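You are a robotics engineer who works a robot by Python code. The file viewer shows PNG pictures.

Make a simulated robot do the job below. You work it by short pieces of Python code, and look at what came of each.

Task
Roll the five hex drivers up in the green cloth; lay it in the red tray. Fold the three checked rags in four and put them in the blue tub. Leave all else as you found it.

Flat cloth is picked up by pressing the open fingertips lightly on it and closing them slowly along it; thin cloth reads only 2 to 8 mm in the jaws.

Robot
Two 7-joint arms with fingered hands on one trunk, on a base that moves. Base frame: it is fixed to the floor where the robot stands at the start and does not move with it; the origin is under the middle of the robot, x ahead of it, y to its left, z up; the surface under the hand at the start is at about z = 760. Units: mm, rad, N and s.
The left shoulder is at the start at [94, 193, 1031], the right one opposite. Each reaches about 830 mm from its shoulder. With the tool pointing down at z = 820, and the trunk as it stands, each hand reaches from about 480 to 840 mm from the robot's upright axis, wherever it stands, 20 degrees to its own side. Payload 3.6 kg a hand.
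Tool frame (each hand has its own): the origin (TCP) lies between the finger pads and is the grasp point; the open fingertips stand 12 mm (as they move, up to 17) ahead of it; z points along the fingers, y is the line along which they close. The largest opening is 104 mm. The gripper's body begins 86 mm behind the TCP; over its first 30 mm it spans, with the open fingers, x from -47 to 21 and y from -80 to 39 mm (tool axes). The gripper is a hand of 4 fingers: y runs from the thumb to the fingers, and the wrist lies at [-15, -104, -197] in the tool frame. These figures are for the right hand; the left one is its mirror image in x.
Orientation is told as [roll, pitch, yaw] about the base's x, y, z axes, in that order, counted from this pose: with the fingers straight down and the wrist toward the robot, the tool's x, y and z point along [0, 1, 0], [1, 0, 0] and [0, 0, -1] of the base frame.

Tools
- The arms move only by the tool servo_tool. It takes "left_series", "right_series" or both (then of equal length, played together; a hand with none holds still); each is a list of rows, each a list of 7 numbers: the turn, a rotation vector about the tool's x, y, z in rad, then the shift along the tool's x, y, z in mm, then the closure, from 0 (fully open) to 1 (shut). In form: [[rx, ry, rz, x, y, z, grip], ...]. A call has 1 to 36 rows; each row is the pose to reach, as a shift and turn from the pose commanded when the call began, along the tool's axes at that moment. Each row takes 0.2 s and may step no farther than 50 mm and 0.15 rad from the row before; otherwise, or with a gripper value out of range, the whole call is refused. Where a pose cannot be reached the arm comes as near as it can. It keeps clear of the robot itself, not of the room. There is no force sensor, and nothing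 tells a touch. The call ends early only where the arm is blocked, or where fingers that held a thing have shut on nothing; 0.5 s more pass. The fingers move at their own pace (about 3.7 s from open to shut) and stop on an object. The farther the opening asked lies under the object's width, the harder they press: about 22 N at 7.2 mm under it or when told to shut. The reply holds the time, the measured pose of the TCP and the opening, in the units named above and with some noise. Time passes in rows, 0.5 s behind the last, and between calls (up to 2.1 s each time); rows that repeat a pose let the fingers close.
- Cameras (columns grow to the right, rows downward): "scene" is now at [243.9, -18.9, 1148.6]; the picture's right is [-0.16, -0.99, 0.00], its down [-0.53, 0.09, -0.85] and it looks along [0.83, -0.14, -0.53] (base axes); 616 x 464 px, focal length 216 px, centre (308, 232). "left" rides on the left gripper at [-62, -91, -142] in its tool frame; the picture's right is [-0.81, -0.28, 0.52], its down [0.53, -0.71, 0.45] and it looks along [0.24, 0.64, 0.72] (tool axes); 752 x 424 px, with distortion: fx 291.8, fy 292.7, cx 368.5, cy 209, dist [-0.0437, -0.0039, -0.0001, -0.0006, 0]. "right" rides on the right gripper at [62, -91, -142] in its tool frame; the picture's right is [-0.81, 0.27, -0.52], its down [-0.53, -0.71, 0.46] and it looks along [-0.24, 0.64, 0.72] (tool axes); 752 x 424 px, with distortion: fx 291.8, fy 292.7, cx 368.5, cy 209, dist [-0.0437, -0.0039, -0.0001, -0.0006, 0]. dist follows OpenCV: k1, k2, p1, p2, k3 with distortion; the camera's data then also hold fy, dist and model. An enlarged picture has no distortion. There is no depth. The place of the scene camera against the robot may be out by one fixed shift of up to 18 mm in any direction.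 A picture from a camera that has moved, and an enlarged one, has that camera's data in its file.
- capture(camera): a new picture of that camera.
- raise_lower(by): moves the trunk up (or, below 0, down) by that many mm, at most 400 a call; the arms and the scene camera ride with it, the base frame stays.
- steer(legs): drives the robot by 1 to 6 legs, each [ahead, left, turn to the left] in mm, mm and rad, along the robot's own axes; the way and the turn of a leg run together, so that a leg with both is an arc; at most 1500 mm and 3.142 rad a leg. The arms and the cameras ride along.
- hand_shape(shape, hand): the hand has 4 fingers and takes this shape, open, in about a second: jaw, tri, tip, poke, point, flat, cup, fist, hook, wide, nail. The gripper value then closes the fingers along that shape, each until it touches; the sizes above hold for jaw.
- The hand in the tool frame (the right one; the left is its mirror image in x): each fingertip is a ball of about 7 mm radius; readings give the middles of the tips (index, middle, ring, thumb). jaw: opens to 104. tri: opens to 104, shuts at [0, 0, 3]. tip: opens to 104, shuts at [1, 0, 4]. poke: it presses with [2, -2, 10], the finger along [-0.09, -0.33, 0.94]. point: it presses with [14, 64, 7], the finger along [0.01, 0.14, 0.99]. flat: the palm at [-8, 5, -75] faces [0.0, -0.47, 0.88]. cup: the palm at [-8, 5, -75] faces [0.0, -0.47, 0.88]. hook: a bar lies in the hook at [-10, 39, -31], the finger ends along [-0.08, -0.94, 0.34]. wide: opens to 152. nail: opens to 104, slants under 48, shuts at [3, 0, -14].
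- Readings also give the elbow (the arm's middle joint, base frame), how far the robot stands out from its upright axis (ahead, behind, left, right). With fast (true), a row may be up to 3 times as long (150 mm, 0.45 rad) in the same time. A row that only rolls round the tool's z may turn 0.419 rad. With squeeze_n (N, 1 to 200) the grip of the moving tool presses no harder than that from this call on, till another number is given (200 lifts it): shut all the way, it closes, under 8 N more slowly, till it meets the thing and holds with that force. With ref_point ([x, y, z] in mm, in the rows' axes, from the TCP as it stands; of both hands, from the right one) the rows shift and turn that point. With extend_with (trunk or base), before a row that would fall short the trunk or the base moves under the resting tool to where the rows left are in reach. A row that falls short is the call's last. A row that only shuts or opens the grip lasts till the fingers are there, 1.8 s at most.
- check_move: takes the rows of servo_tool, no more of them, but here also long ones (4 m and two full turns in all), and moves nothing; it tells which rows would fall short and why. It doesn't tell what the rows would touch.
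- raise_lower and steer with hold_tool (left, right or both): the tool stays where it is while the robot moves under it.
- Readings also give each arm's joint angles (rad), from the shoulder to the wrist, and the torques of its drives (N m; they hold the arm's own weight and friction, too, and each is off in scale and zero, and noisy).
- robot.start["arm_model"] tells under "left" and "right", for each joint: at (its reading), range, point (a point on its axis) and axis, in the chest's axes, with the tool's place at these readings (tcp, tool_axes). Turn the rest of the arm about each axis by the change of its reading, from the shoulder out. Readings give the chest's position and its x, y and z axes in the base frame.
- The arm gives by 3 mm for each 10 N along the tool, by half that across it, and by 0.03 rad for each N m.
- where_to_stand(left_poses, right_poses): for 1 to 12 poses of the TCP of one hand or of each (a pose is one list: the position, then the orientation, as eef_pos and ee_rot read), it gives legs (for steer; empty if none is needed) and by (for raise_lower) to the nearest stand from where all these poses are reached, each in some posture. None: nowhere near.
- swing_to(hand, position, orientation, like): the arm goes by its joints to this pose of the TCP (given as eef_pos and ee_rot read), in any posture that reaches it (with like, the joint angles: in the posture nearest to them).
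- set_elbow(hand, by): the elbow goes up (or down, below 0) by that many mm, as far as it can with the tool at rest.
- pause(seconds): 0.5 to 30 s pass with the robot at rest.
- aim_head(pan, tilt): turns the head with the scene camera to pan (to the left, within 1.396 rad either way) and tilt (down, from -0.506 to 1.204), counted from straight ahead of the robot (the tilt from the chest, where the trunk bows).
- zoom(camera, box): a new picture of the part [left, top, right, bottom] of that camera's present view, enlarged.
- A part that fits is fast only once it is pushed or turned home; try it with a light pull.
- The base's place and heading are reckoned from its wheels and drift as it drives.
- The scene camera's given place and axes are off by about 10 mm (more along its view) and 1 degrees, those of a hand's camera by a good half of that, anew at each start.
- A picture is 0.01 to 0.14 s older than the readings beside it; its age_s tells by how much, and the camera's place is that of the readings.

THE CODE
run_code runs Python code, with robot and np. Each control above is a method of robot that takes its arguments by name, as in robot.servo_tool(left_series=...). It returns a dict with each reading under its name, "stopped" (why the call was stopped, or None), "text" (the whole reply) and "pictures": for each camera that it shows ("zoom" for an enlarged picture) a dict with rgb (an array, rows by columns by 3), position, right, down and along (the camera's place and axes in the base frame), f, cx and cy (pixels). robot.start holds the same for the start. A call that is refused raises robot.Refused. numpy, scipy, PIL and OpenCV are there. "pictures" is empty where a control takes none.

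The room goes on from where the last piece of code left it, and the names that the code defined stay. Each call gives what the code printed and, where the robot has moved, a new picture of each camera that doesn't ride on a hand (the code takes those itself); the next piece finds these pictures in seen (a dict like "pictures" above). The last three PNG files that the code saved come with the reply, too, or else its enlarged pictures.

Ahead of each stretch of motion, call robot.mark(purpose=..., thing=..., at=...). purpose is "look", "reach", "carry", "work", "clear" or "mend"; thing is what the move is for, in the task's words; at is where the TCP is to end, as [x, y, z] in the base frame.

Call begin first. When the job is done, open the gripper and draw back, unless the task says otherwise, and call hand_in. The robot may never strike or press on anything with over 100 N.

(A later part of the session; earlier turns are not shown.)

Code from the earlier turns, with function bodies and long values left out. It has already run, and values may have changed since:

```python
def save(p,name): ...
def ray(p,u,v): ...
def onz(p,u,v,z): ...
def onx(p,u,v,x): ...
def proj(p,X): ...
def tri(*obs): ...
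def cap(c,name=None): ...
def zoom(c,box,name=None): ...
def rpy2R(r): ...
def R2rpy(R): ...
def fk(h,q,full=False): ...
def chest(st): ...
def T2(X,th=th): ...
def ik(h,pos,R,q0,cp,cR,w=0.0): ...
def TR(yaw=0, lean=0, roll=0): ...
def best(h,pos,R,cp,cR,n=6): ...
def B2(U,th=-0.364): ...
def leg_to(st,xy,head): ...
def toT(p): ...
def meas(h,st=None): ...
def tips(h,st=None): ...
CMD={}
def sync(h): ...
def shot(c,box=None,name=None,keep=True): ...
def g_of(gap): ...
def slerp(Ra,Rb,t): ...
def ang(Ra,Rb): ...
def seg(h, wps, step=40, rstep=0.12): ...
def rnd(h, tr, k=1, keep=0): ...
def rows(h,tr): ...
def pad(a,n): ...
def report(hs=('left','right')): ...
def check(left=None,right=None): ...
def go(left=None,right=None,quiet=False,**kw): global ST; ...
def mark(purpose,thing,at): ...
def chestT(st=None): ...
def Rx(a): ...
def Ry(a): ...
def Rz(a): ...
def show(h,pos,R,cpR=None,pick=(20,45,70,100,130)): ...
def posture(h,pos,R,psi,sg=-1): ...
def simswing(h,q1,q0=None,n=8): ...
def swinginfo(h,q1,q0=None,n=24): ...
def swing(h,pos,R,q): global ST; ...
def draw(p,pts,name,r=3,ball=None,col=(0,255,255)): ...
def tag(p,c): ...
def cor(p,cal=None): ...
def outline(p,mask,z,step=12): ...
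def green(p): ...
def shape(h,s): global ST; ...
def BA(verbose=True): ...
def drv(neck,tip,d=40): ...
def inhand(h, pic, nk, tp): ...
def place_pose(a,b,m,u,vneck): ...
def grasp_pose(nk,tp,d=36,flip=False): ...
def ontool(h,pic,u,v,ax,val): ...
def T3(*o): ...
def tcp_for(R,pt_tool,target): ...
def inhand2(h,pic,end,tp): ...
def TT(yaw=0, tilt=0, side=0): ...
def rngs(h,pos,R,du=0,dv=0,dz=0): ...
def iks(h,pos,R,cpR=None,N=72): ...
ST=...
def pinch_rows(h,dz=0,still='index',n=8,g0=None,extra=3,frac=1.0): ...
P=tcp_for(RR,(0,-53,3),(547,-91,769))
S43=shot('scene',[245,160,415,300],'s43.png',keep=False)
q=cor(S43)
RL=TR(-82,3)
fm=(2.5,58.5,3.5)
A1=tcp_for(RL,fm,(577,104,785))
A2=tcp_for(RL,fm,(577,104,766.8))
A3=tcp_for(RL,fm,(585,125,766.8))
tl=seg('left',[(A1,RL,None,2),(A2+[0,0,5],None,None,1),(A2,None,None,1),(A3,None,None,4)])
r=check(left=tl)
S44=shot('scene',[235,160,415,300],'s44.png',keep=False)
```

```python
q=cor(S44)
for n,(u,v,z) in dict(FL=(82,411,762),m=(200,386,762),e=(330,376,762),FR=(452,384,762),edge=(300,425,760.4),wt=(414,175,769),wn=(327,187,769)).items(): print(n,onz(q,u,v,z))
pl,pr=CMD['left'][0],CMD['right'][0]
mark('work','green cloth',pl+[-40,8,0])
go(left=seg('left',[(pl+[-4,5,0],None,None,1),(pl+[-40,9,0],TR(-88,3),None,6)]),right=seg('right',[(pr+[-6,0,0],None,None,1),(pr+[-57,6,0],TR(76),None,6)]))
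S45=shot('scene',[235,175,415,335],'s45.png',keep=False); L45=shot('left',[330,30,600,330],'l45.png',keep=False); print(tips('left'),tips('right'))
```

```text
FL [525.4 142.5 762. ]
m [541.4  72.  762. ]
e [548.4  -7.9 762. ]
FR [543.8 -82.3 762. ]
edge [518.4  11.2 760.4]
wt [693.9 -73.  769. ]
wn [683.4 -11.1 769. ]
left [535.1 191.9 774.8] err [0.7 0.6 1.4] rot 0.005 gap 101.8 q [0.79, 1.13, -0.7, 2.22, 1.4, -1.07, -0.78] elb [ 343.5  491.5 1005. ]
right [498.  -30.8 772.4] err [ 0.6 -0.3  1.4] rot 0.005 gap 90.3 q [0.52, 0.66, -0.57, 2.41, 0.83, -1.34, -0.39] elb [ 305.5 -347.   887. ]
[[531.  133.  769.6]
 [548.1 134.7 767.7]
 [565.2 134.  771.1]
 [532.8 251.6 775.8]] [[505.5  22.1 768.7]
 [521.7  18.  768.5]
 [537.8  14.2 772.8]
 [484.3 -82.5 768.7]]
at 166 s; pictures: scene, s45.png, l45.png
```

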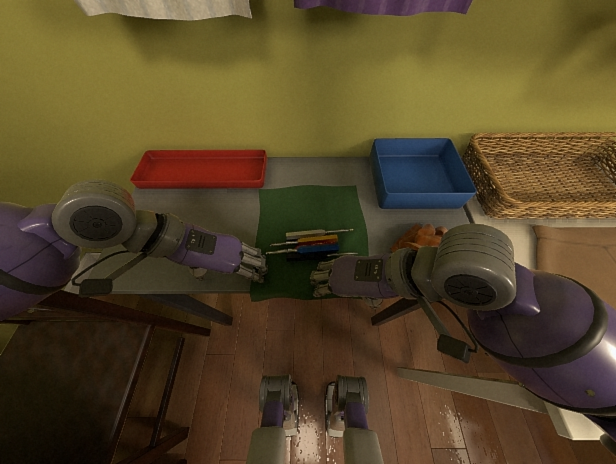

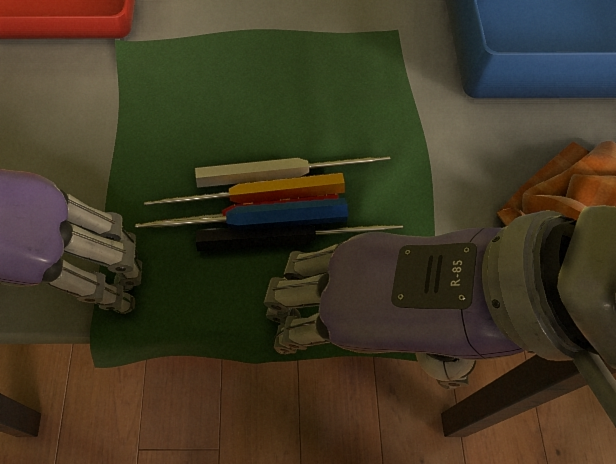

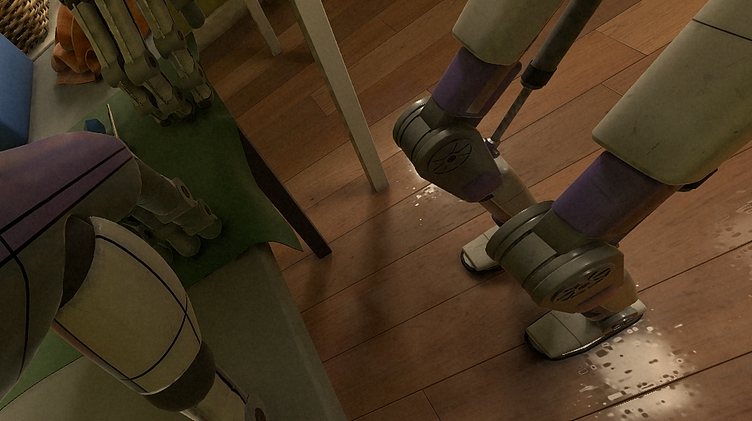

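```python
print('FL',T3((S45,94,367),(L45,302,250)))
q=cor(S45)
for n,(u,v,z) in dict(kn=(317,232,769),kt=(402,227,769),kend=(196,240,769),wn=(309,165,769),wt=(390,158,769),bn=(226,216,783),bt=(137,225,783),e1=(180,356,757),e2=(250,363,757),e3=(400,357,757),BL=(117,40,762),BR=(399,30,762),tedge=(50,343,757),l=(91,335,761)).items(): print(n,onz(q,u,v,z))
R45=shot('right',[200,130,510,424],'r45.png',keep=False)
for y,l in [(55,-50),(45,-55),(65,-50)]:
    print(y,l,rngs('left',(500,138,756),TR(-y,l)),rngs('right',(500,-72,756),TR(y,l)),[rngs('left',(655,130,773),Ry(np.radians(t))@TR(-y,l)) for t in (50,70,85)])
```

```text
FL (array([496. , 155.3, 738.3]), [0.3, 0.3])
kn [586.3  -1.5 769. ]
kt [590.6 -63.3 769. ]
kend [579.5  85.9 769. ]
wn [642.1   2.7 769. ]
wt [648.7 -60.  769. ]
bn [592.1  64.  783. ]
bt [584.7 126.6 783. ]
e1 [500.1  93.2 757. ]
e2 [495.9  45.8 757. ]
e3 [500.7 -55.  757. ]
BL [772.4 168.1 762. ]
BR [784.6 -81.9 762. ]
tedge [508.1 182.7 757. ]
l [512.7 154.3 761. ]
55 -50 (10, 130) (10, 130) [(0, 130), (0, 110), (0, 110)]
45 -55 (20, 130) (10, 130) [(0, 120), (0, 130), (0, 120)]
65 -50 (0, 90) (0, 90) [(0, 130), (0, 130), (0, 100)]
at 166 s; pictures: r45.png
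```

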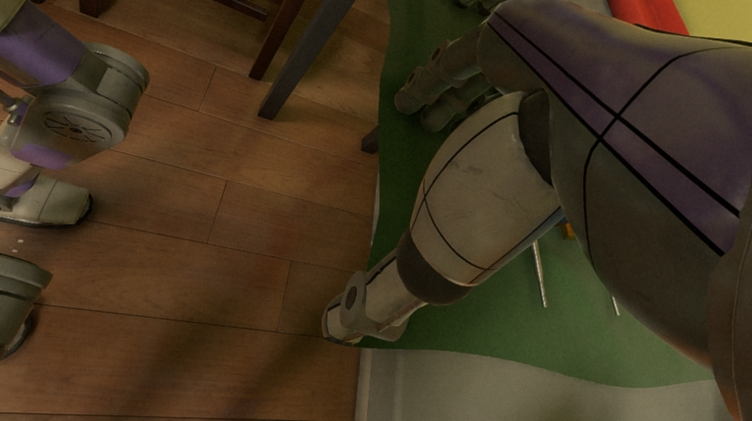

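```python
L46=shot('left',[400,150,500,330],'l46.png',keep=False); S46=shot('scene',[240,275,320,315],'s46.png',keep=False); R46=shot('right',[310,150,420,424],'r46.png',keep=False)
for p in (L46,S46,R46): print(cor(p)['position'])
```

```text
[467.7 276.4 920.2]
[ 404.    35.3 1187.7]
[419.7 -99.7 912. ]
at 166 s; pictures: l46.png, s46.png, r46.png
```

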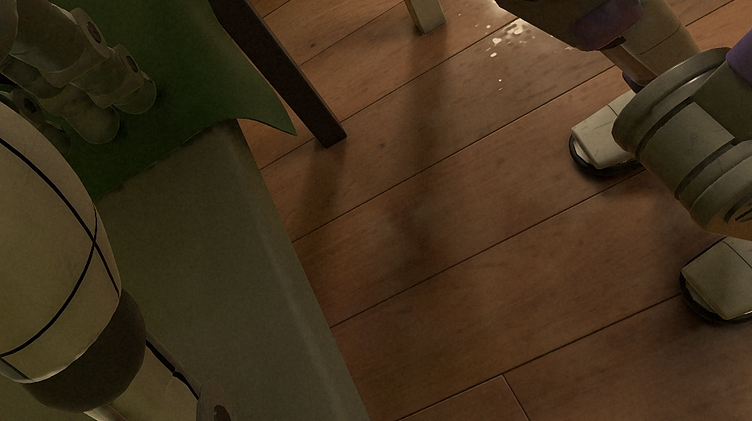

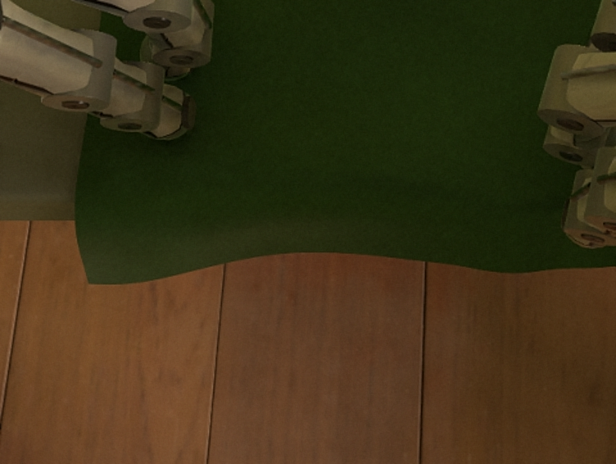

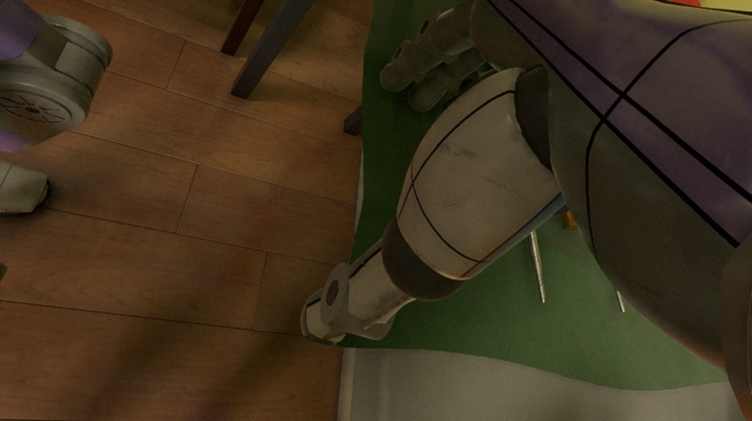

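```python
for z in (758,745,735,725): print(z,onz(cor(L46),305,275,z),onz(cor(S46),30,221,z),onz(cor(R46),338,400,z))
print('top edge',onz(cor(L46),283,275,760),onz(cor(R46),353,400,760),onz(cor(S46),30,186,760))
print(T3((L46,296,135),(S46,89,284)))
for z in (755,750,745): print(z,onz(cor(S46),160,280,z),onz(cor(S46),300,253,z),onz(cor(R46),352,255,z),onz(cor(R46),335,346,z))
print(chestT()[0])
```

```text
758 [506.6 207.9 758. ] [507.4 166.7 758. ] [ 497.  -103.5  758. ]
745 [509.7 202.4 745. ] [510.5 170.7 745. ] [ 503.5 -103.8  745. ]
735 [512.1 198.2 735. ] [512.9 173.7 735. ] [ 508.5 -104.1  735. ]
725 [514.5 194.  725. ] [515.3 176.8 725. ] [ 513.5 -104.3  725. ]
top edge [511.5 206.  760. ] [ 501.3 -103.2  760. ] [515.8 167.5 760. ]
(array([496.1, 155. , 736.6]), [0.1, 0.1])
755 [493.6 132.2 755. ] [500.6  97.2 755. ] [498.1 -58.1 755. ] [495.2 -88.7 755. ]
750 [494.6 133.3 750. ] [501.7  97.9 750. ] [500.6 -56.8 750. ] [497.6 -88.3 750. ]
745 [495.6 134.5 745. ] [502.8  98.6 745. ] [503.1 -55.5 745. ] [500. -88. 745.]
[ 265.3   24.3 1153.3]
at 166 s; pictures: none, as the robot has not moved
```

```python
pr=CMD['right'][0]; pl=CMD['left'][0]
mark('work','green cloth',pr+[-6,0,0])
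go(right=seg('right',[(pr+[-6,0,0.3],TR(74),None,2)]))
mark('reach','green cloth',(470,150,760))
go(left=seg('left',[(pl+[0,0,14],None,None,1),((505,190,805),TR(-72,-15),None,3)]),right=seg('right',[(pr+[-6,0,14],None,None,1),((490,-80,805),TR(66,-15),None,3)]))
shape('left','tri'); shape('right','tri')
def by_thumb(R,X,gap): return tcp_for(R,(0,-(gap/2+7),3),X)
RL,RR=TR(-45,-53),TR(45,-53)
tl=seg('left',[(by_thumb(RL,(462,150,735),60),RL,60,7),(by_thumb(RL,(472,143,720),56),RL,56,2)]); trr=seg('right',[(by_thumb(RR,(462,-85,735),60),RR,60,7),(by_thumb(RR,(472,-78,720),56),RR,56,2)])
r=check(left=tl,right=trr)
if 'every row' in r['text']: go(left=tl,right=trr)
L47=shot('left',[280,120,520,360],keep=False); draw(cor(L47),tips('left'),'l47.png',ball=7)
R47=shot('right',[230,120,470,360],keep=False); draw(cor(R47),tips('right'),'r47.png',ball=7)
S47=shot('scene',[225,175,405,335],'s47.png',keep=False)
```

```text
right [492.2 -30.9 772.2] err [ 0.9 -0.4  0.9] rot 0.009 gap 90.3 q [0.48, 0.66, -0.56, 2.44, 0.78, -1.34, -0.35] elb [ 297. -347.  886.]
left [505.2 190.5 805. ] err [0.2 0.5 0. ] rot 0.005 gap 101.8 q [0.39, 1.52, -0.59, 2.35, 1.8, -0.35, -1.0] elb [ 301.8  528.  1108. ]
right [490.3 -80.  805.4] err [0.3 0.  0.4] rot 0.002 gap 90.3 q [0.06, 0.91, -0.14, 2.51, 1.09, -0.86, -0.51] elb [ 220.9 -411.3  956. ]
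tri 101.8 [[-9.7, 58.3, 3.3], [8.5, 59.2, 4.2], [25.1, -6.7, -52.9], [-0.2, -59.7, 1.8]]
tri 97.7 [[8.4, 56.8, 4.3], [-8.7, 57.9, 4.6], [-25.5, -7.3, -50.5], [-0.1, -59.0, 2.2]]
9 rows: every row is in reach
left fingertips at the last pose, as now bent (base frame): [[507.0, -89.0, 795.0], [524.0, -83.0, 794.0], [503.0, 3.0, 777.0], [485.0, -20.0, 701.0]]
right fingertips at the last pose, as now bent (base frame): [[461.0, -211.0, 793.0], [469.0, -226.0, 794.0], [396.0, -276.0, 777.0], [399.0, -247.0, 701.0]]
left [485.4 129.7 749.7] err [ 0.2 -0.1 -0.1] rot 0.003 gap 55.5 q [-0.3, 0.45, -0.05, 2.0, 2.47, -0.68, -2.31] elb [ 95.7 350.  930. ]
right [485.5 -65.2 749.8] err [ 0.3 -0.4  0. ] rot 0.004 gap 50.0 q [-0.3, 0.27, 0.02, 2.02, 2.22, -0.76, -2.13] elb [  83.1 -251.9  917. ]
at 173 s; pictures: scene, l47.png, r47.png, s47.png
```

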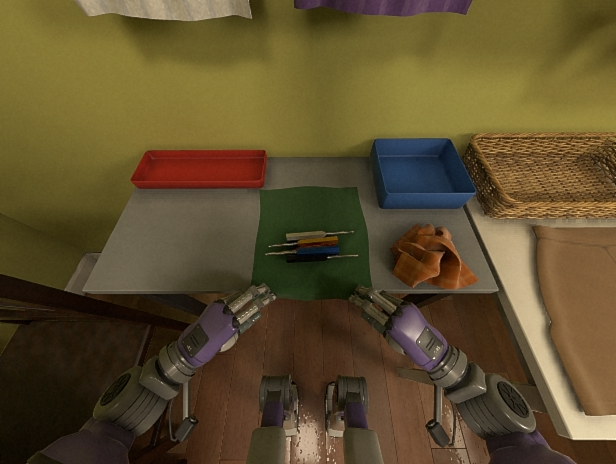

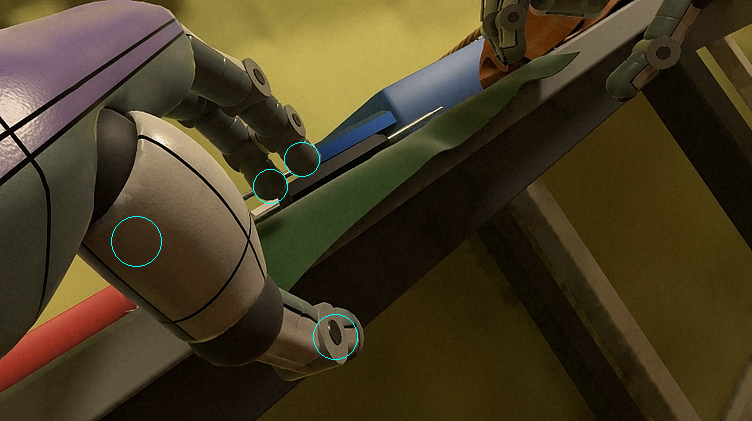

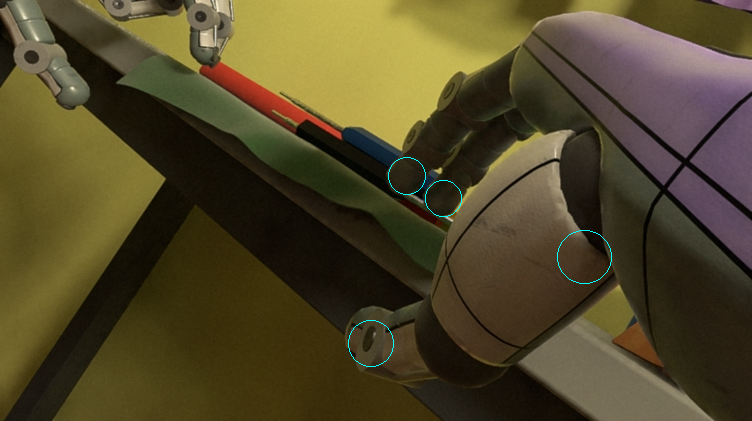

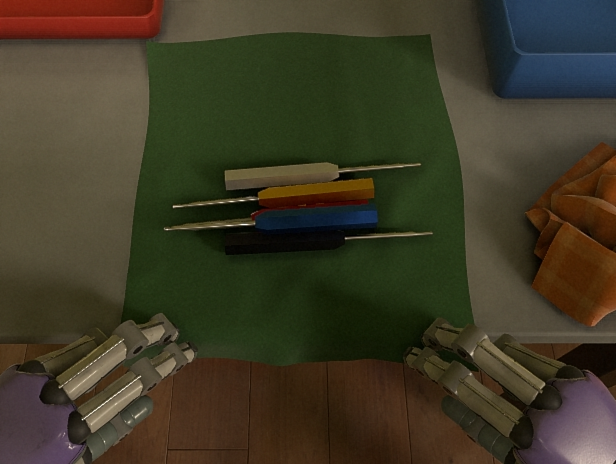

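```python
def onv(p,u,v,val):
    o,d=ray(cor(p),u,v); return o+d*(val-o[1])/d[1]
print('right corner',onv(L47,580,53,-89),'left corner',onv(R47,117,83,155))
q=cor(S47)
for n,(u,v,z) in dict(kn=(345,239,769),kend=(225,244,769),wn=(339,170,769),wend=(225,180,769),bn=(255,222,783),r=(474,335,761),l=(122,320,761),BL=(146,41,762),BR=(430,34,762)).items(): print(n,onz(q,u,v,z))
def corner_rows(h,R,v):
    W=[((490,v,720),54),((502.5,v,722),52),((503,v,731),46),((503,v,739),40),((503,v,746),34),((503,v,751),28),((503,v,754),22),((503,v,756),16),((503,v,757),11),((503,v,757.5),6),((503,v,758),0)]
    return seg(h,[(by_thumb(R,X,g),R,g,1) for X,g in W]+[(None,None,0,2)])
mark('reach','green cloth',(505,137,763))
tl,trr=corner_rows('left',RL,141),corner_rows('right',RR,-75)
r=check(left=tl,right=trr)
if 'every row' in r['text']: go(left=tl,right=trr)
print(ST['left_fingertips'],ST['right_fingertips'])
L48=shot('left',[280,100,520,340],'l48.png',keep=False); R48=shot('right',[230,100,470,340],'r48.png',keep=False)
```

```text
right corner [492.5 -89.  750. ] left corner [497.  155.  733.1]
kn [580.9  -0.5 769. ]
kend [576.5  85.9 769. ]
wn [637.9   2.1 769. ]
wend [628.7  89.  769. ]
bn [587.6  63.9 783. ]
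r [514.7 -86.2 761. ]
l [523.  154.6 761. ]
BL [771.5 168.2 762. ]
BR [780.3 -83.2 762. ]
13 rows: every row is in reach
left fingertips at the last pose, as now bent (base frame): [[523.0, -74.0, 791.0], [539.0, -66.0, 790.0], [524.0, 6.0, 793.0], [513.0, -31.0, 735.0]]
right fingertips at the last pose, as now bent (base frame): [[462.0, -231.0, 789.0], [469.0, -248.0, 790.0], [411.0, -291.0, 794.0], [430.0, -255.0, 739.0]]
left [504.1 139.8 767.2] err [-0.2  0.1  1.8] rot 0.005 gap 0.0 q [-0.27, 0.5, -0.03, 2.05, 2.48, -0.63, -2.24] elb [107.1 365.  931. ]
right [504.7 -73.9 766.8] err [ 0.4 -0.2  1.4] rot 0.004 gap 0.0 q [-0.26, 0.31, 0.04, 2.06, 2.19, -0.72, -2.04] elb [  93.1 -264.1  914. ]
[[-9.8, 1.3, 3.7], [9.0, 4.3, 5.9], [24.4, -7.4, -53.9], [1.2, -8.8, 4.0]] [[10.3, 2.2, 4.3], [-8.1, 4.5, 5.1], [-24.8, -7.1, -55.1], [-1.1, -6.6, 5.8]]
at 176 s; pictures: scene, l48.png, r48.png
```

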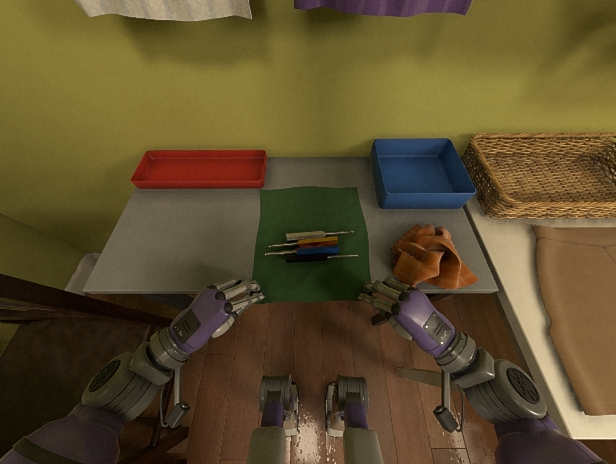

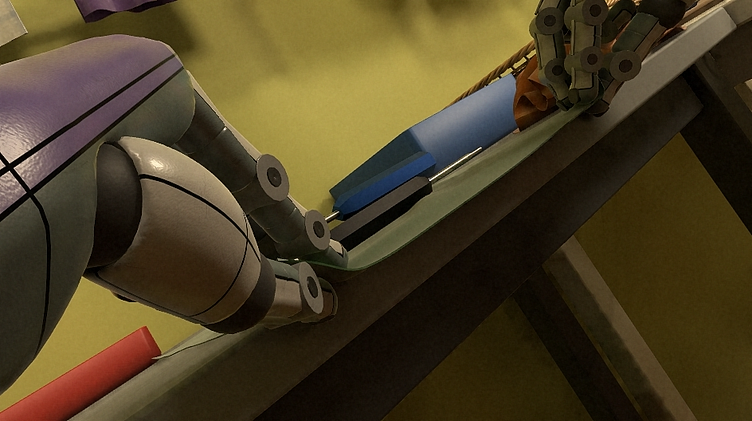

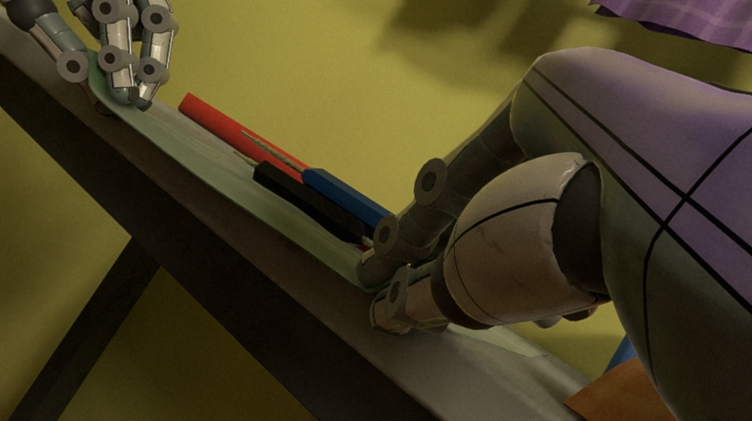

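```python
PIN=np.array([0,-2,4.5])
def flap(h,R0,v,pts_): return seg(h,[(tcp_for(Ry(np.radians(t))@R0,PIN,(u,v,z)),Ry(np.radians(t))@R0,None,n) for u,z,t,n in pts_])
arc=[(507,775,5,1),(511,789,11,1),(519,803,17,1),(531,815,23,1),(545,824,29,1),(561,829,35,1),(577,830,41,1)]
rest=[(595,825,47,1),(610,815,53,1),(622,803,59,1),(632,790,65,1)]
r=check(left=flap('left',RL,137,arc+rest),right=flap('right',RR,-71,arc+rest))
mark('work','green cloth',(632,137,790))
if 'every row' in r['text']: go(left=flap('left',RL,137,arc),right=flap('right',RR,-71,arc))
L49=shot('left',[280,60,600,340],'l49.png',keep=False); R49=shot('right',[150,60,470,340],'r49.png',keep=False); S49=shot('scene',[235,175,395,295],'s49.png',keep=False)
```

```text
11 rows: every row is in reach
left fingertips at the last pose, as now bent (base frame): [[636.0, -104.0, 797.0], [647.0, -97.0, 783.0], [678.0, -54.0, 820.0], [635.0, -91.0, 790.0]]
right fingertips at the last pose, as now bent (base frame): [[569.0, -283.0, 797.0], [573.0, -297.0, 784.0], [566.0, -349.0, 820.0], [560.0, -292.0, 789.0]]
left [578.3 139.2 834.1] err [-0.2  0.5 -0.3] rot 0.006 gap 0.0 q [1.47, 1.39, -1.69, 2.32, 2.87, 0.14, -1.31] elb [ 349.4  518.3 1091. ]
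right [578.6 -72.5 834. ] err [ 0.1  0.2 -0.4] rot 0.006 gap 0.0 q [1.53, 1.34, -1.76, 2.34, 2.88, 0.22, -1.3] elb [ 365.6 -465.3 1085. ]
at 179 s; pictures: scene, l49.png, r49.png, s49.png
```

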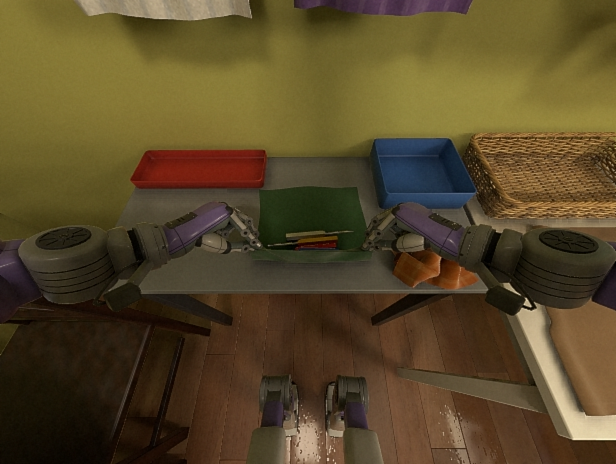

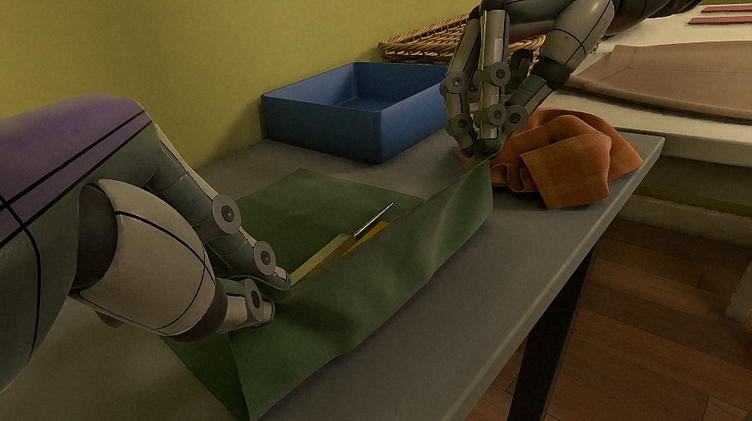

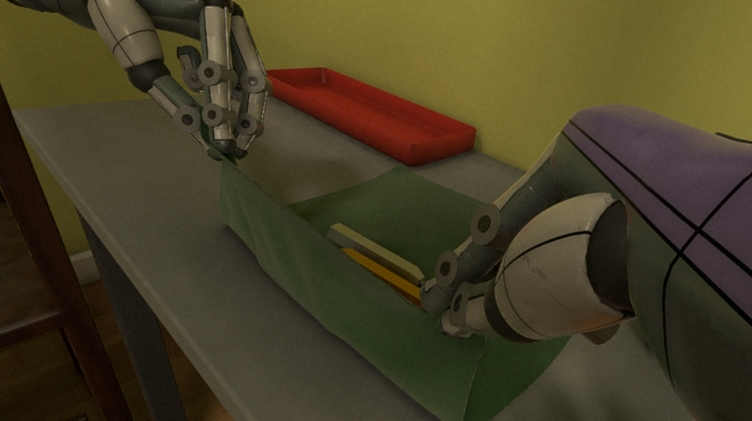

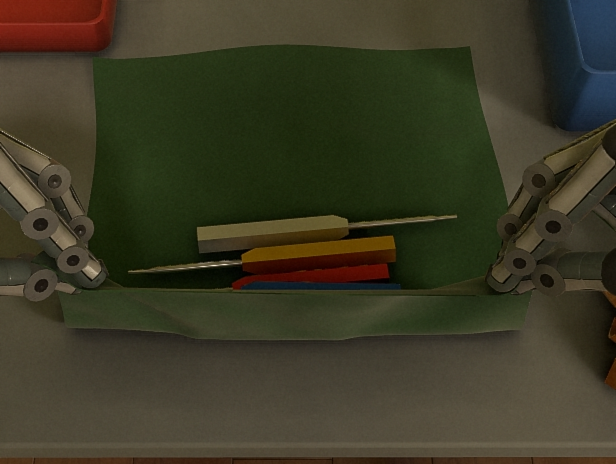

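```python
rest=[(594,825,47,1),(607,816,53,1),(617,804,59,1),(624,792,64,1)]
go(left=flap('left',RL,137,rest),right=flap('right',RR,-71,rest))
L50=shot('left',[280,60,600,340],'l50.png',keep=False); R50=shot('right',[150,60,470,340],'r50.png',keep=False); S50=shot('scene',[235,175,395,295],'s50.png',keep=False)
```

```text
left [627.3 138.6 795.8] err [ 0.1 -0.1  0.4] rot 0.003 gap 0.0 q [2.15, 1.04, -2.37, 1.96, 2.88, -0.1, -0.74] elb [ 458.8  475.5 1132. ]
right [628.2 -72.5 796.2] err [1.  0.2 0.8] rot 0.006 gap 0.0 q [2.14, 1.0, -2.36, 1.98, 2.88, -0.05, -0.71] elb [ 470.9 -418.8 1131. ]
at 180 s; pictures: scene, l50.png, r50.png, s50.png
```

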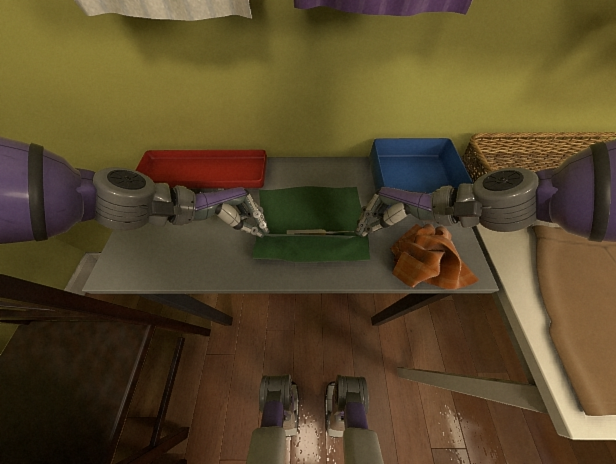

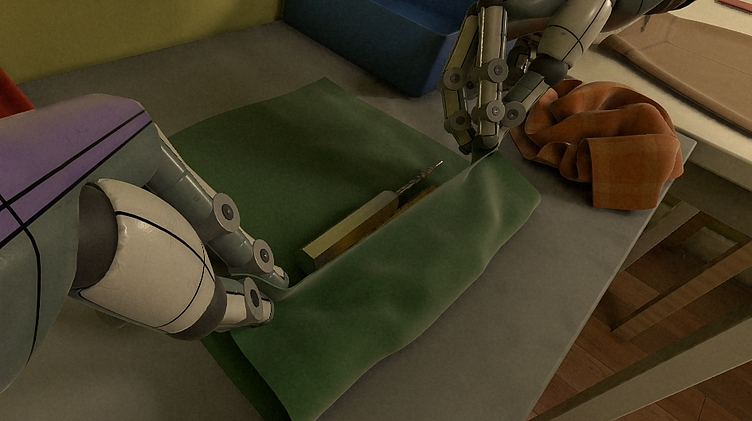

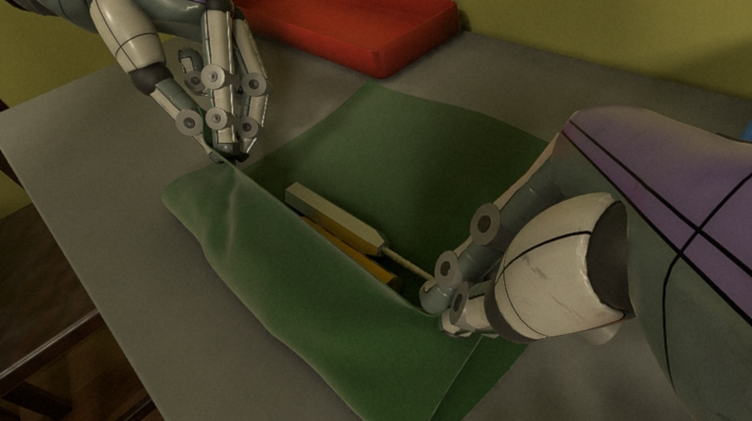

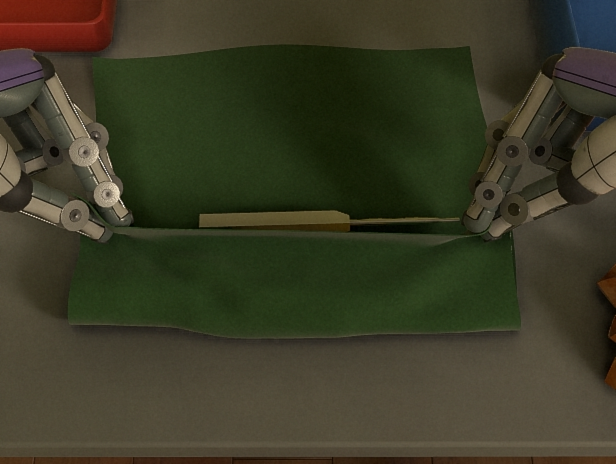

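```python
rest=[(634,788,62,1),(643,785,60,1),(651,782,58,1)]
tl,trr=flap('left',RL,137,rest),flap('right',RR,-71,rest)
r=check(left=tl,right=trr)
if 'every row' in r['text']: go(left=tl,right=trr)
L51=shot('left',[280,60,600,340],'l51.png',keep=False); R51=shot('right',[150,60,470,340],'r51.png',keep=False); S51=shot('scene',[235,175,395,295],'s51.png',keep=False)
```

```text
3 rows: every row is in reach
left fingertips at the last pose, as now bent (base frame): [[654.0, -110.0, 788.0], [665.0, -103.0, 777.0], [699.0, -57.0, 823.0], [657.0, -100.0, 782.0]]
right fingertips at the last pose, as now bent (base frame): [[583.0, -290.0, 790.0], [591.0, -303.0, 777.0], [583.0, -361.0, 823.0], [582.0, -299.0, 782.0]]
left [654.2 138.8 785.7] err [ 0.5  0.1 -0. ] rot 0.007 gap 0.0 q [1.98, 1.04, -2.18, 1.89, 2.83, -0.08, -0.81] elb [ 456.6  475.7 1107. ]
right [653.7 -73.4 786. ] err [-0.1 -0.7  0.3] rot 0.003 gap 0.0 q [2.0, 1.0, -2.21, 1.91, 2.82, -0.04, -0.76] elb [ 468.7 -418.6 1109. ]
at 181 s; pictures: scene, l51.png, r51.png, s51.png
```

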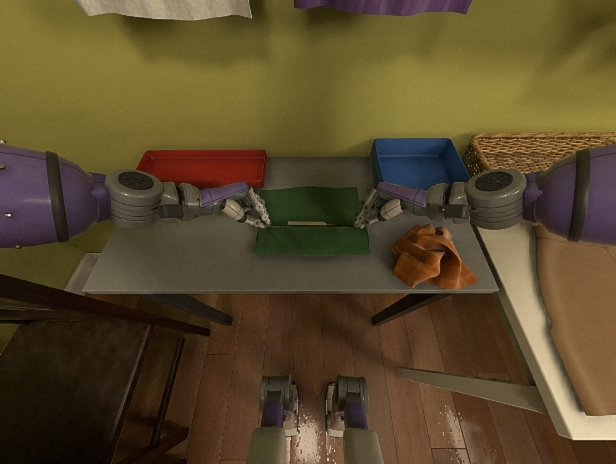

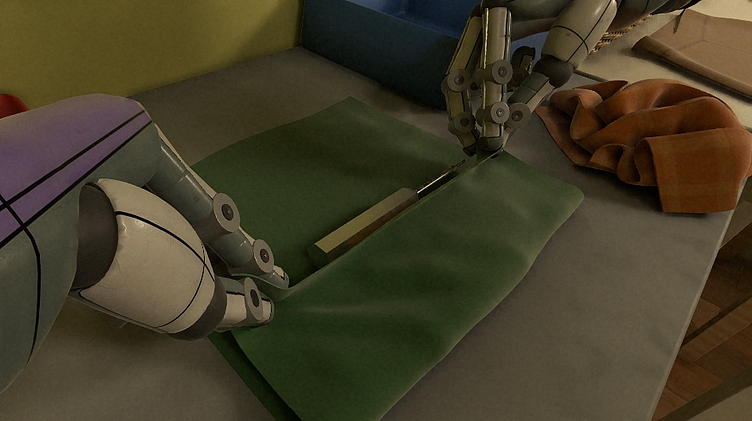

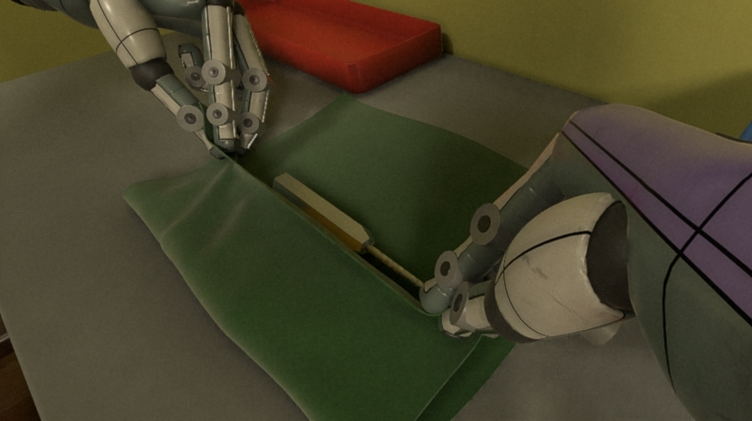

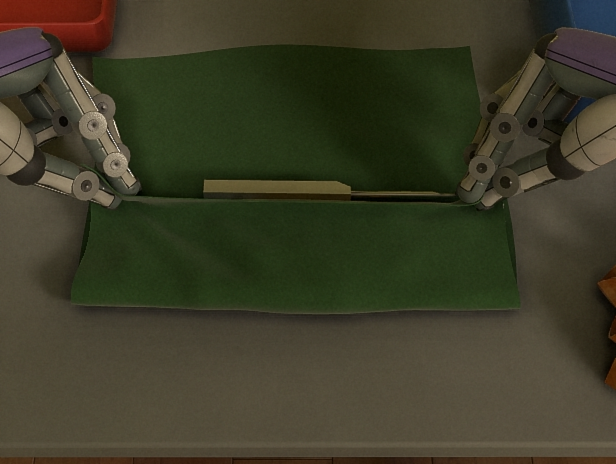

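```python
arc=[(645,792,57,1),(634,810,53,1),(618,828,48,1),(600,842,43,1),(582,850,38,1)]
tl,trr=flap('left',RL,137,arc),flap('right',RR,-71,arc)
r=check(left=tl,right=trr)
mark('mend','hex drivers',(582,137,850))
if 'every row' in r['text']: go(left=tl,right=trr)
L52=shot('left',[280,60,600,340],'l52.png',keep=False); R52=shot('right',[150,60,470,340],'r52.png',keep=False); S52=shot('scene',[235,175,395,295],'s52.png',keep=False)
```

```text
5 rows: every row is in reach
left fingertips at the last pose, as now bent (base frame): [[587.0, -85.0, 856.0], [602.0, -79.0, 848.0], [620.0, -27.0, 896.0], [593.0, -76.0, 850.0]]
right fingertips at the last pose, as now bent (base frame): [[516.0, -265.0, 857.0], [528.0, -279.0, 848.0], [504.0, -331.0, 896.0], [518.0, -275.0, 850.0]]
left [582.8 138.5 854.4] err [-0.6 -0.1 -0. ] rot 0.003 gap 0.0 q [1.97, 1.38, -2.18, 2.36, 2.5, 0.2, -0.91] elb [ 360.7  519.4 1117. ]
right [583.3 -72.9 854.4] err [-0.  -0.2 -0. ] rot 0.004 gap 0.0 q [2.04, 1.31, -2.26, 2.38, 2.53, 0.28, -0.91] elb [ 383.3 -463.9 1119. ]
at 183 s; pictures: scene, l52.png, r52.png, s52.png
```

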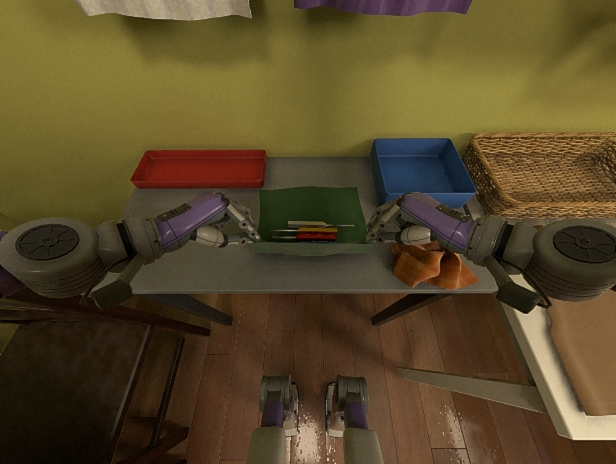

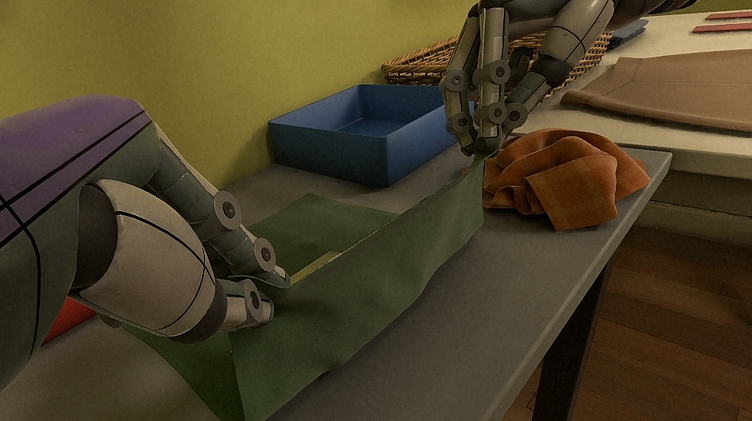

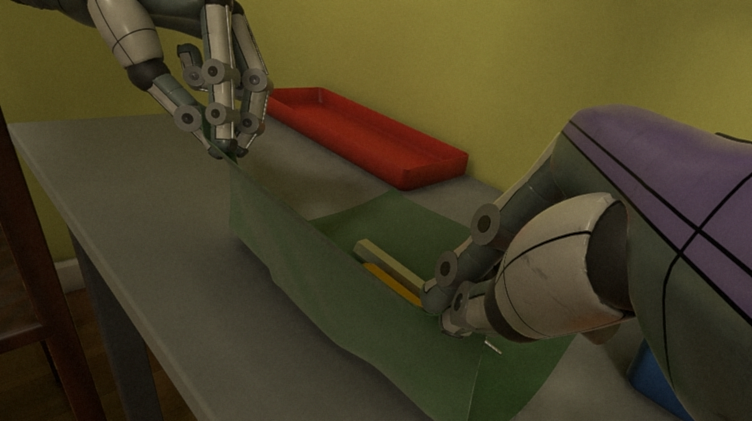

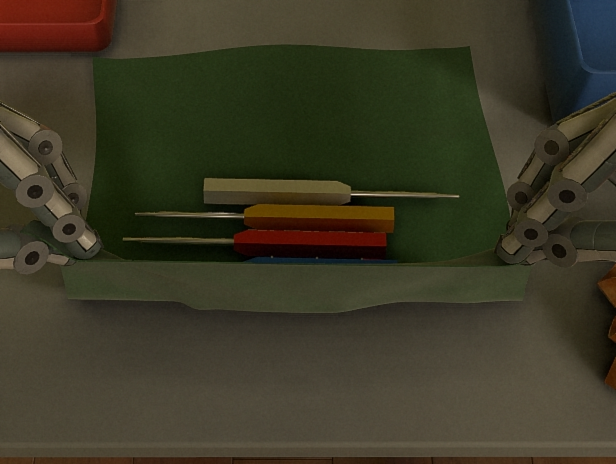

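```python
arc=[(577,856,40,1),(574,862,42,1),(573,868,44,1),(574,874,46,1),(577,880,48,1)]
tl,trr=flap('left',RL,137,arc),flap('right',RR,-71,arc)
r=check(left=tl,right=trr)
if 'every row' in r['text']: go(left=tl,right=trr)
L53=shot('left',[280,100,600,380],'l53.png',keep=False); R53=shot('right',[150,100,520,400],'r53.png',keep=False); S53=shot('scene',[235,175,395,295],'s53.png',keep=False)
```

```text
5 rows: left hand would fall short: row 4, 5 (row 4: joint 3, 5 at its end (1 is at the shoulder); short by 5.0 mm and 0.035 rad; another posture of the arm reaches the last pose; with extend_with the robot looks for a place from which the rows are in reach)
right hand would fall short: row 5 (row 5: joint 3, 5 at its end (1 is at the shoulder); short by 7.0 mm and 0.035 rad; another posture of the arm reaches the last pose; with extend_with the robot looks for a place from which the rows are in reach)
left fingertips at the last pose, as now bent (base frame): [[583.0, -84.0, 886.0], [597.0, -76.0, 876.0], [622.0, -28.0, 924.0], [588.0, -73.0, 880.0]]
right fingertips at the last pose, as now bent (base frame): [[513.0, -264.0, 887.0], [523.0, -277.0, 876.0], [507.0, -332.0, 925.0], [513.0, -274.0, 879.0]]
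at 183 s; pictures: scene, l53.png, r53.png, s53.png
```

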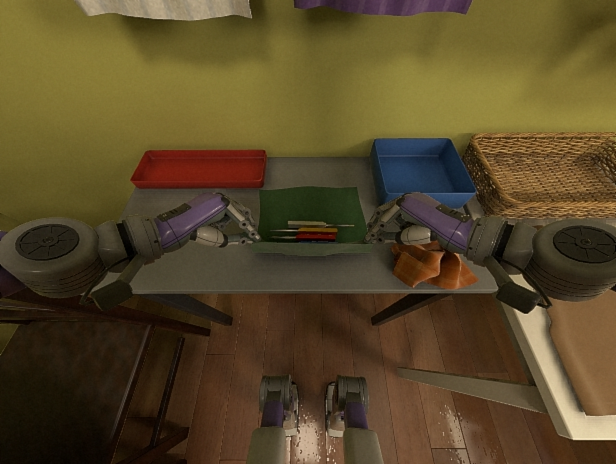

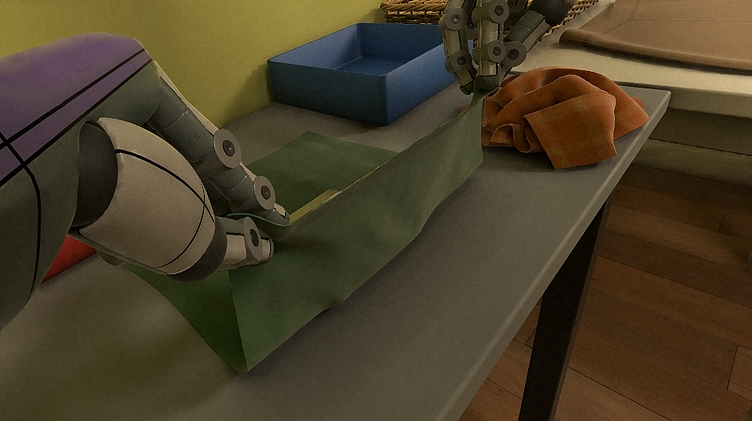

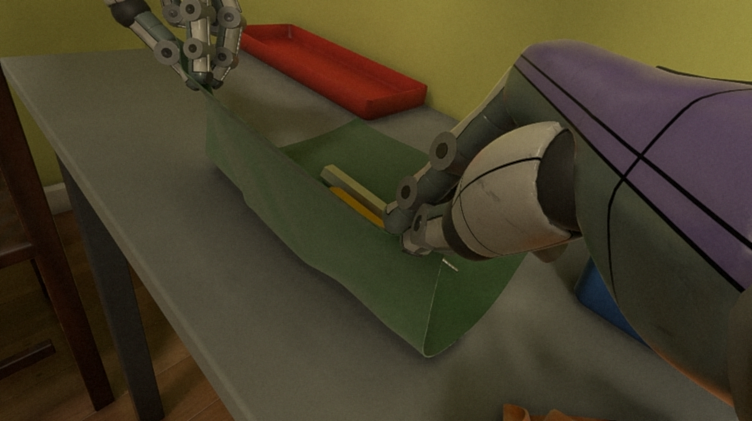

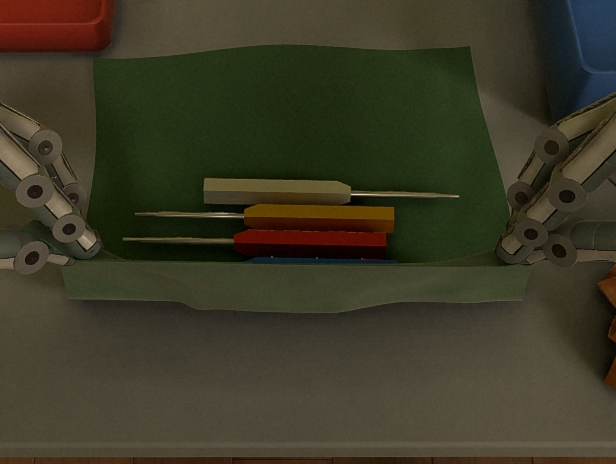

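```python
def track(h,tr,q0=None,wpsi=0.0,verbose=True):
    # minimal joint motion along the rows, over the swivel
    q=np.array(ST[h+'_joint angles']) if q0 is None else q0; out=[]
    for p,R,g in tr:
        o=iks(h,p,R,N=90)
        if not o: print('out of reach'); return out
        x=min(o,key=lambda x:np.sum((x[1]-q)**2)); d=np.abs(x[1]-q).max(); q=x[1]; out.append(x)
        if verbose: print(x[0],np.round(q,2).tolist(),'step',round(d,2),x[3].round())
    return out
pin=(582,137,850); Rn=CMD['left'][1]
for nm,Rt in dict(back=Ry(np.radians(10))@RL,up=TR(-45,-10),up70=TR(-75,-15),t0=TR(-70,-40)).items():
    print(nm); tr=[(tcp_for(slerp(Rn,Rt,s),PIN,pin),slerp(Rn,Rt,s),1) for s in np.linspace(0,1,7)[1:]]; track('left',tr)
```

```text
back
110 [1.78, 1.41, -2.02, 2.36, 2.29, 0.23, -0.81] step 0.21 [ 351.  520. 1107.]
110 [1.6, 1.42, -1.88, 2.37, 2.1, 0.28, -0.72] step 0.2 [ 344.  521. 1100.]
110 [1.4, 1.42, -1.71, 2.36, 1.93, 0.33, -0.66] step 0.2 [ 338.  521. 1092.]
110 [1.21, 1.41, -1.55, 2.35, 1.77, 0.37, -0.62] step 0.2 [ 331.  521. 1083.]
110 [1.03, 1.4, -1.42, 2.34, 1.64, 0.42, -0.58] step 0.17 [ 326.  520. 1075.]
110 [0.9, 1.38, -1.31, 2.32, 1.51, 0.47, -0.56] step 0.14 [ 320.  518. 1066.]
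up
114 [2.26, 1.32, -2.46, 2.39, 2.64, 0.26, -1.05] step 0.29 [ 379.  515. 1137.]
98 [1.27, 1.39, -1.34, 2.41, 0.5, -0.34, 0.96] step 2.14 [ 345.  518. 1085.]
98 [1.47, 1.37, -1.52, 2.44, 0.5, -0.42, 0.93] step 0.2 [ 357.  517. 1092.]
98 [1.64, 1.34, -1.67, 2.46, 0.51, -0.51, 0.91] step 0.17 [ 370.  514. 1097.]
98 [1.77, 1.3, -1.77, 2.49, 0.51, -0.6, 0.89] step 0.13 [ 384.  510. 1103.]
98 [1.86, 1.26, -1.84, 2.51, 0.51, -0.69, 0.87] step 0.09 [ 399.  505. 1107.]
up70
110 [2.03, 1.37, -2.19, 2.33, 2.7, 0.11, -1.19] step 0.28 [ 366.  518. 1121.]
114 [2.29, 1.3, -2.45, 2.31, 2.3, 0.07, -0.83] step 0.4 [ 386.  513. 1141.]
114 [2.34, 1.27, -2.46, 2.3, 1.91, -0.01, -0.51] step 0.39 [ 395.  509. 1148.]
110 [2.23, 1.28, -2.29, 2.28, 1.87, -0.14, -0.57] step 0.16 [ 394.  509. 1140.]
110 [2.27, 1.24, -2.3, 2.27, 1.93, -0.21, -0.7] step 0.13 [ 405.  505. 1146.]
110 [2.3, 1.2, -2.3, 2.26, 1.94, -0.28, -0.78] step 0.08 [ 415.  501. 1152.]
t0
110 [1.84, 1.4, -2.05, 2.32, 2.06, 0.14, -0.59] step 0.44 [ 355.  520. 1110.]
114 [2.04, 1.37, -2.28, 2.29, 1.44, 0.2, -0.06] step 0.61 [ 366.  518. 1120.]
118 [2.18, 1.32, -2.46, 2.25, 1.17, 0.29, 0.12] step 0.27 [ 378.  515. 1129.]
118 [2.14, 1.32, -2.41, 2.22, 0.91, 0.34, 0.27] step 0.26 [ 379.  515. 1126.]
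122 [2.24, 1.27, -2.54, 2.18, 0.85, 0.44, 0.25] step 0.13 [ 393.  510. 1136.]
122 [2.21, 1.26, -2.51, 2.14, 0.7, 0.49, 0.29] step 0.15 [ 396.  509. 1133.]
at 183 s; pictures: none, as the robot has not moved
```

```python
for T_ in ([34,30,27,25,25],[32,26,22,20,20],[36,34,32,30,30]):
    arc=[(u,z,t,1) for (u,z),t in zip([(578,856),(576,862),(575,868),(576,874),(578,879)],T_)]
    tl,trr=flap('left',RL,137,arc),flap('right',RR,-71,arc)
    r=check(left=tl,right=trr)
    if 'every row' in r['text']:
        go(left=tl,right=trr); break
L53=shot('left',[280,100,600,380],'l53.png',keep=False); R53=shot('right',[150,100,520,400],'r53.png',keep=False); S53=shot('scene',[235,175,395,295],'s53.png',keep=False)
```

```text
5 rows: every row is in reach
left fingertips at the last pose, as now bent (base frame): [[582.0, -83.0, 884.0], [599.0, -77.0, 879.0], [606.0, -21.0, 926.0], [589.0, -73.0, 878.0]]
right fingertips at the last pose, as now bent (base frame): [[511.0, -263.0, 884.0], [524.0, -278.0, 879.0], [491.0, -326.0, 926.0], [515.0, -274.0, 878.0]]
left [578.6 138.3 883.4] err [ 0.3 -0.4 -0.2] rot 0.006 gap 0.0 q [1.8, 1.47, -2.05, 2.45, 2.13, 0.31, -0.78] elb [ 332.9  524.9 1114. ]
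right [579.1 -72.4 883.4] err [ 0.8  0.3 -0.2] rot 0.006 gap 0.0 q [1.92, 1.4, -2.17, 2.47, 2.25, 0.39, -0.88] elb [ 357.  -470.8 1113. ]
at 185 s; pictures: scene, l53.png, r53.png, s53.png
```

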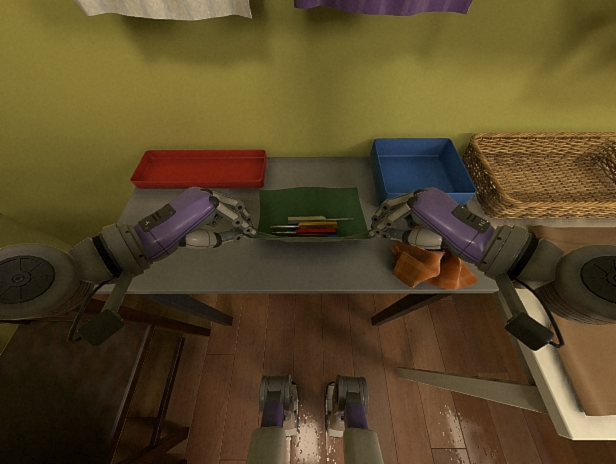

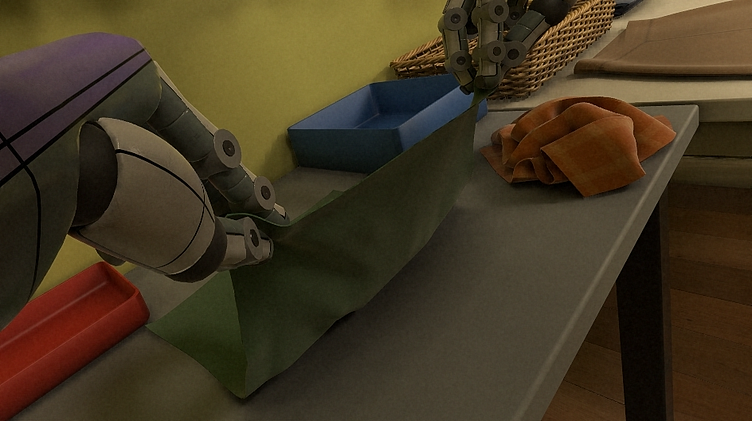

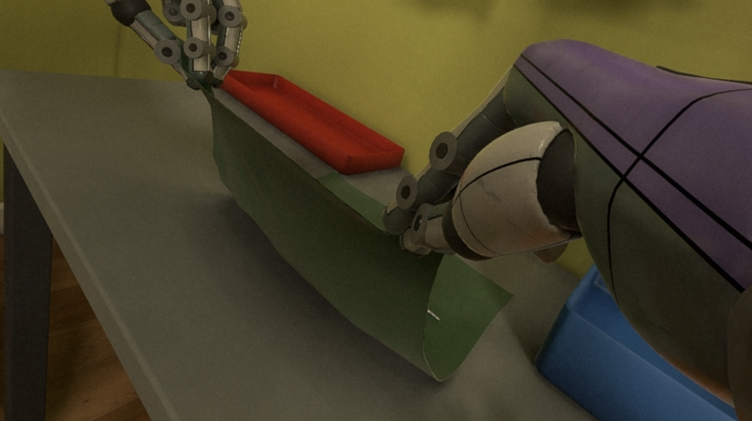

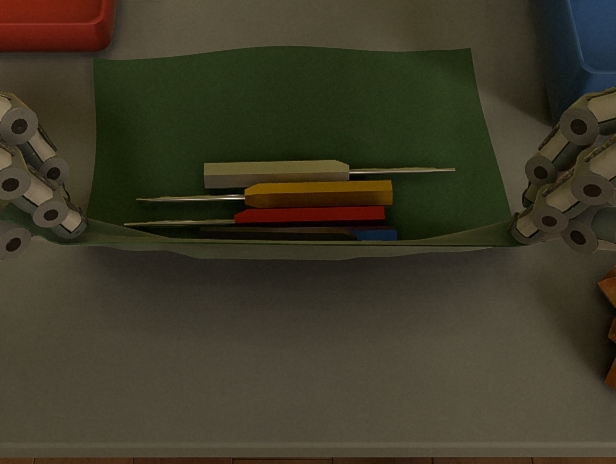

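```python
S54=shot('scene',[262,208,372,256],'s54.png',keep=False); R54=shot('right',[335,270,455,375],'r54.png',keep=False)
q=cor(S53)
for n,(u,v,z) in dict(wn=(349,171,769),yn=(245,197,769),rn=(235,220,769),rt=(124,226,769),BL=(93,59,762),BR=(471,49,762)).items(): print(n,onz(q,u,v,z))
print(onv(R53,440,319,-64))
```

```text
wn [676.   1. 769.]
yn [657.4  62.8 769. ]
rn [641.8  68.1 769. ]
rt [637.5 132.2 769. ]
BL [768.2 167.6 762. ]
BR [777.6 -83.6 762. ]
[664.7 -64.  778.8]
at 185 s; pictures: s54.png, r54.png
```

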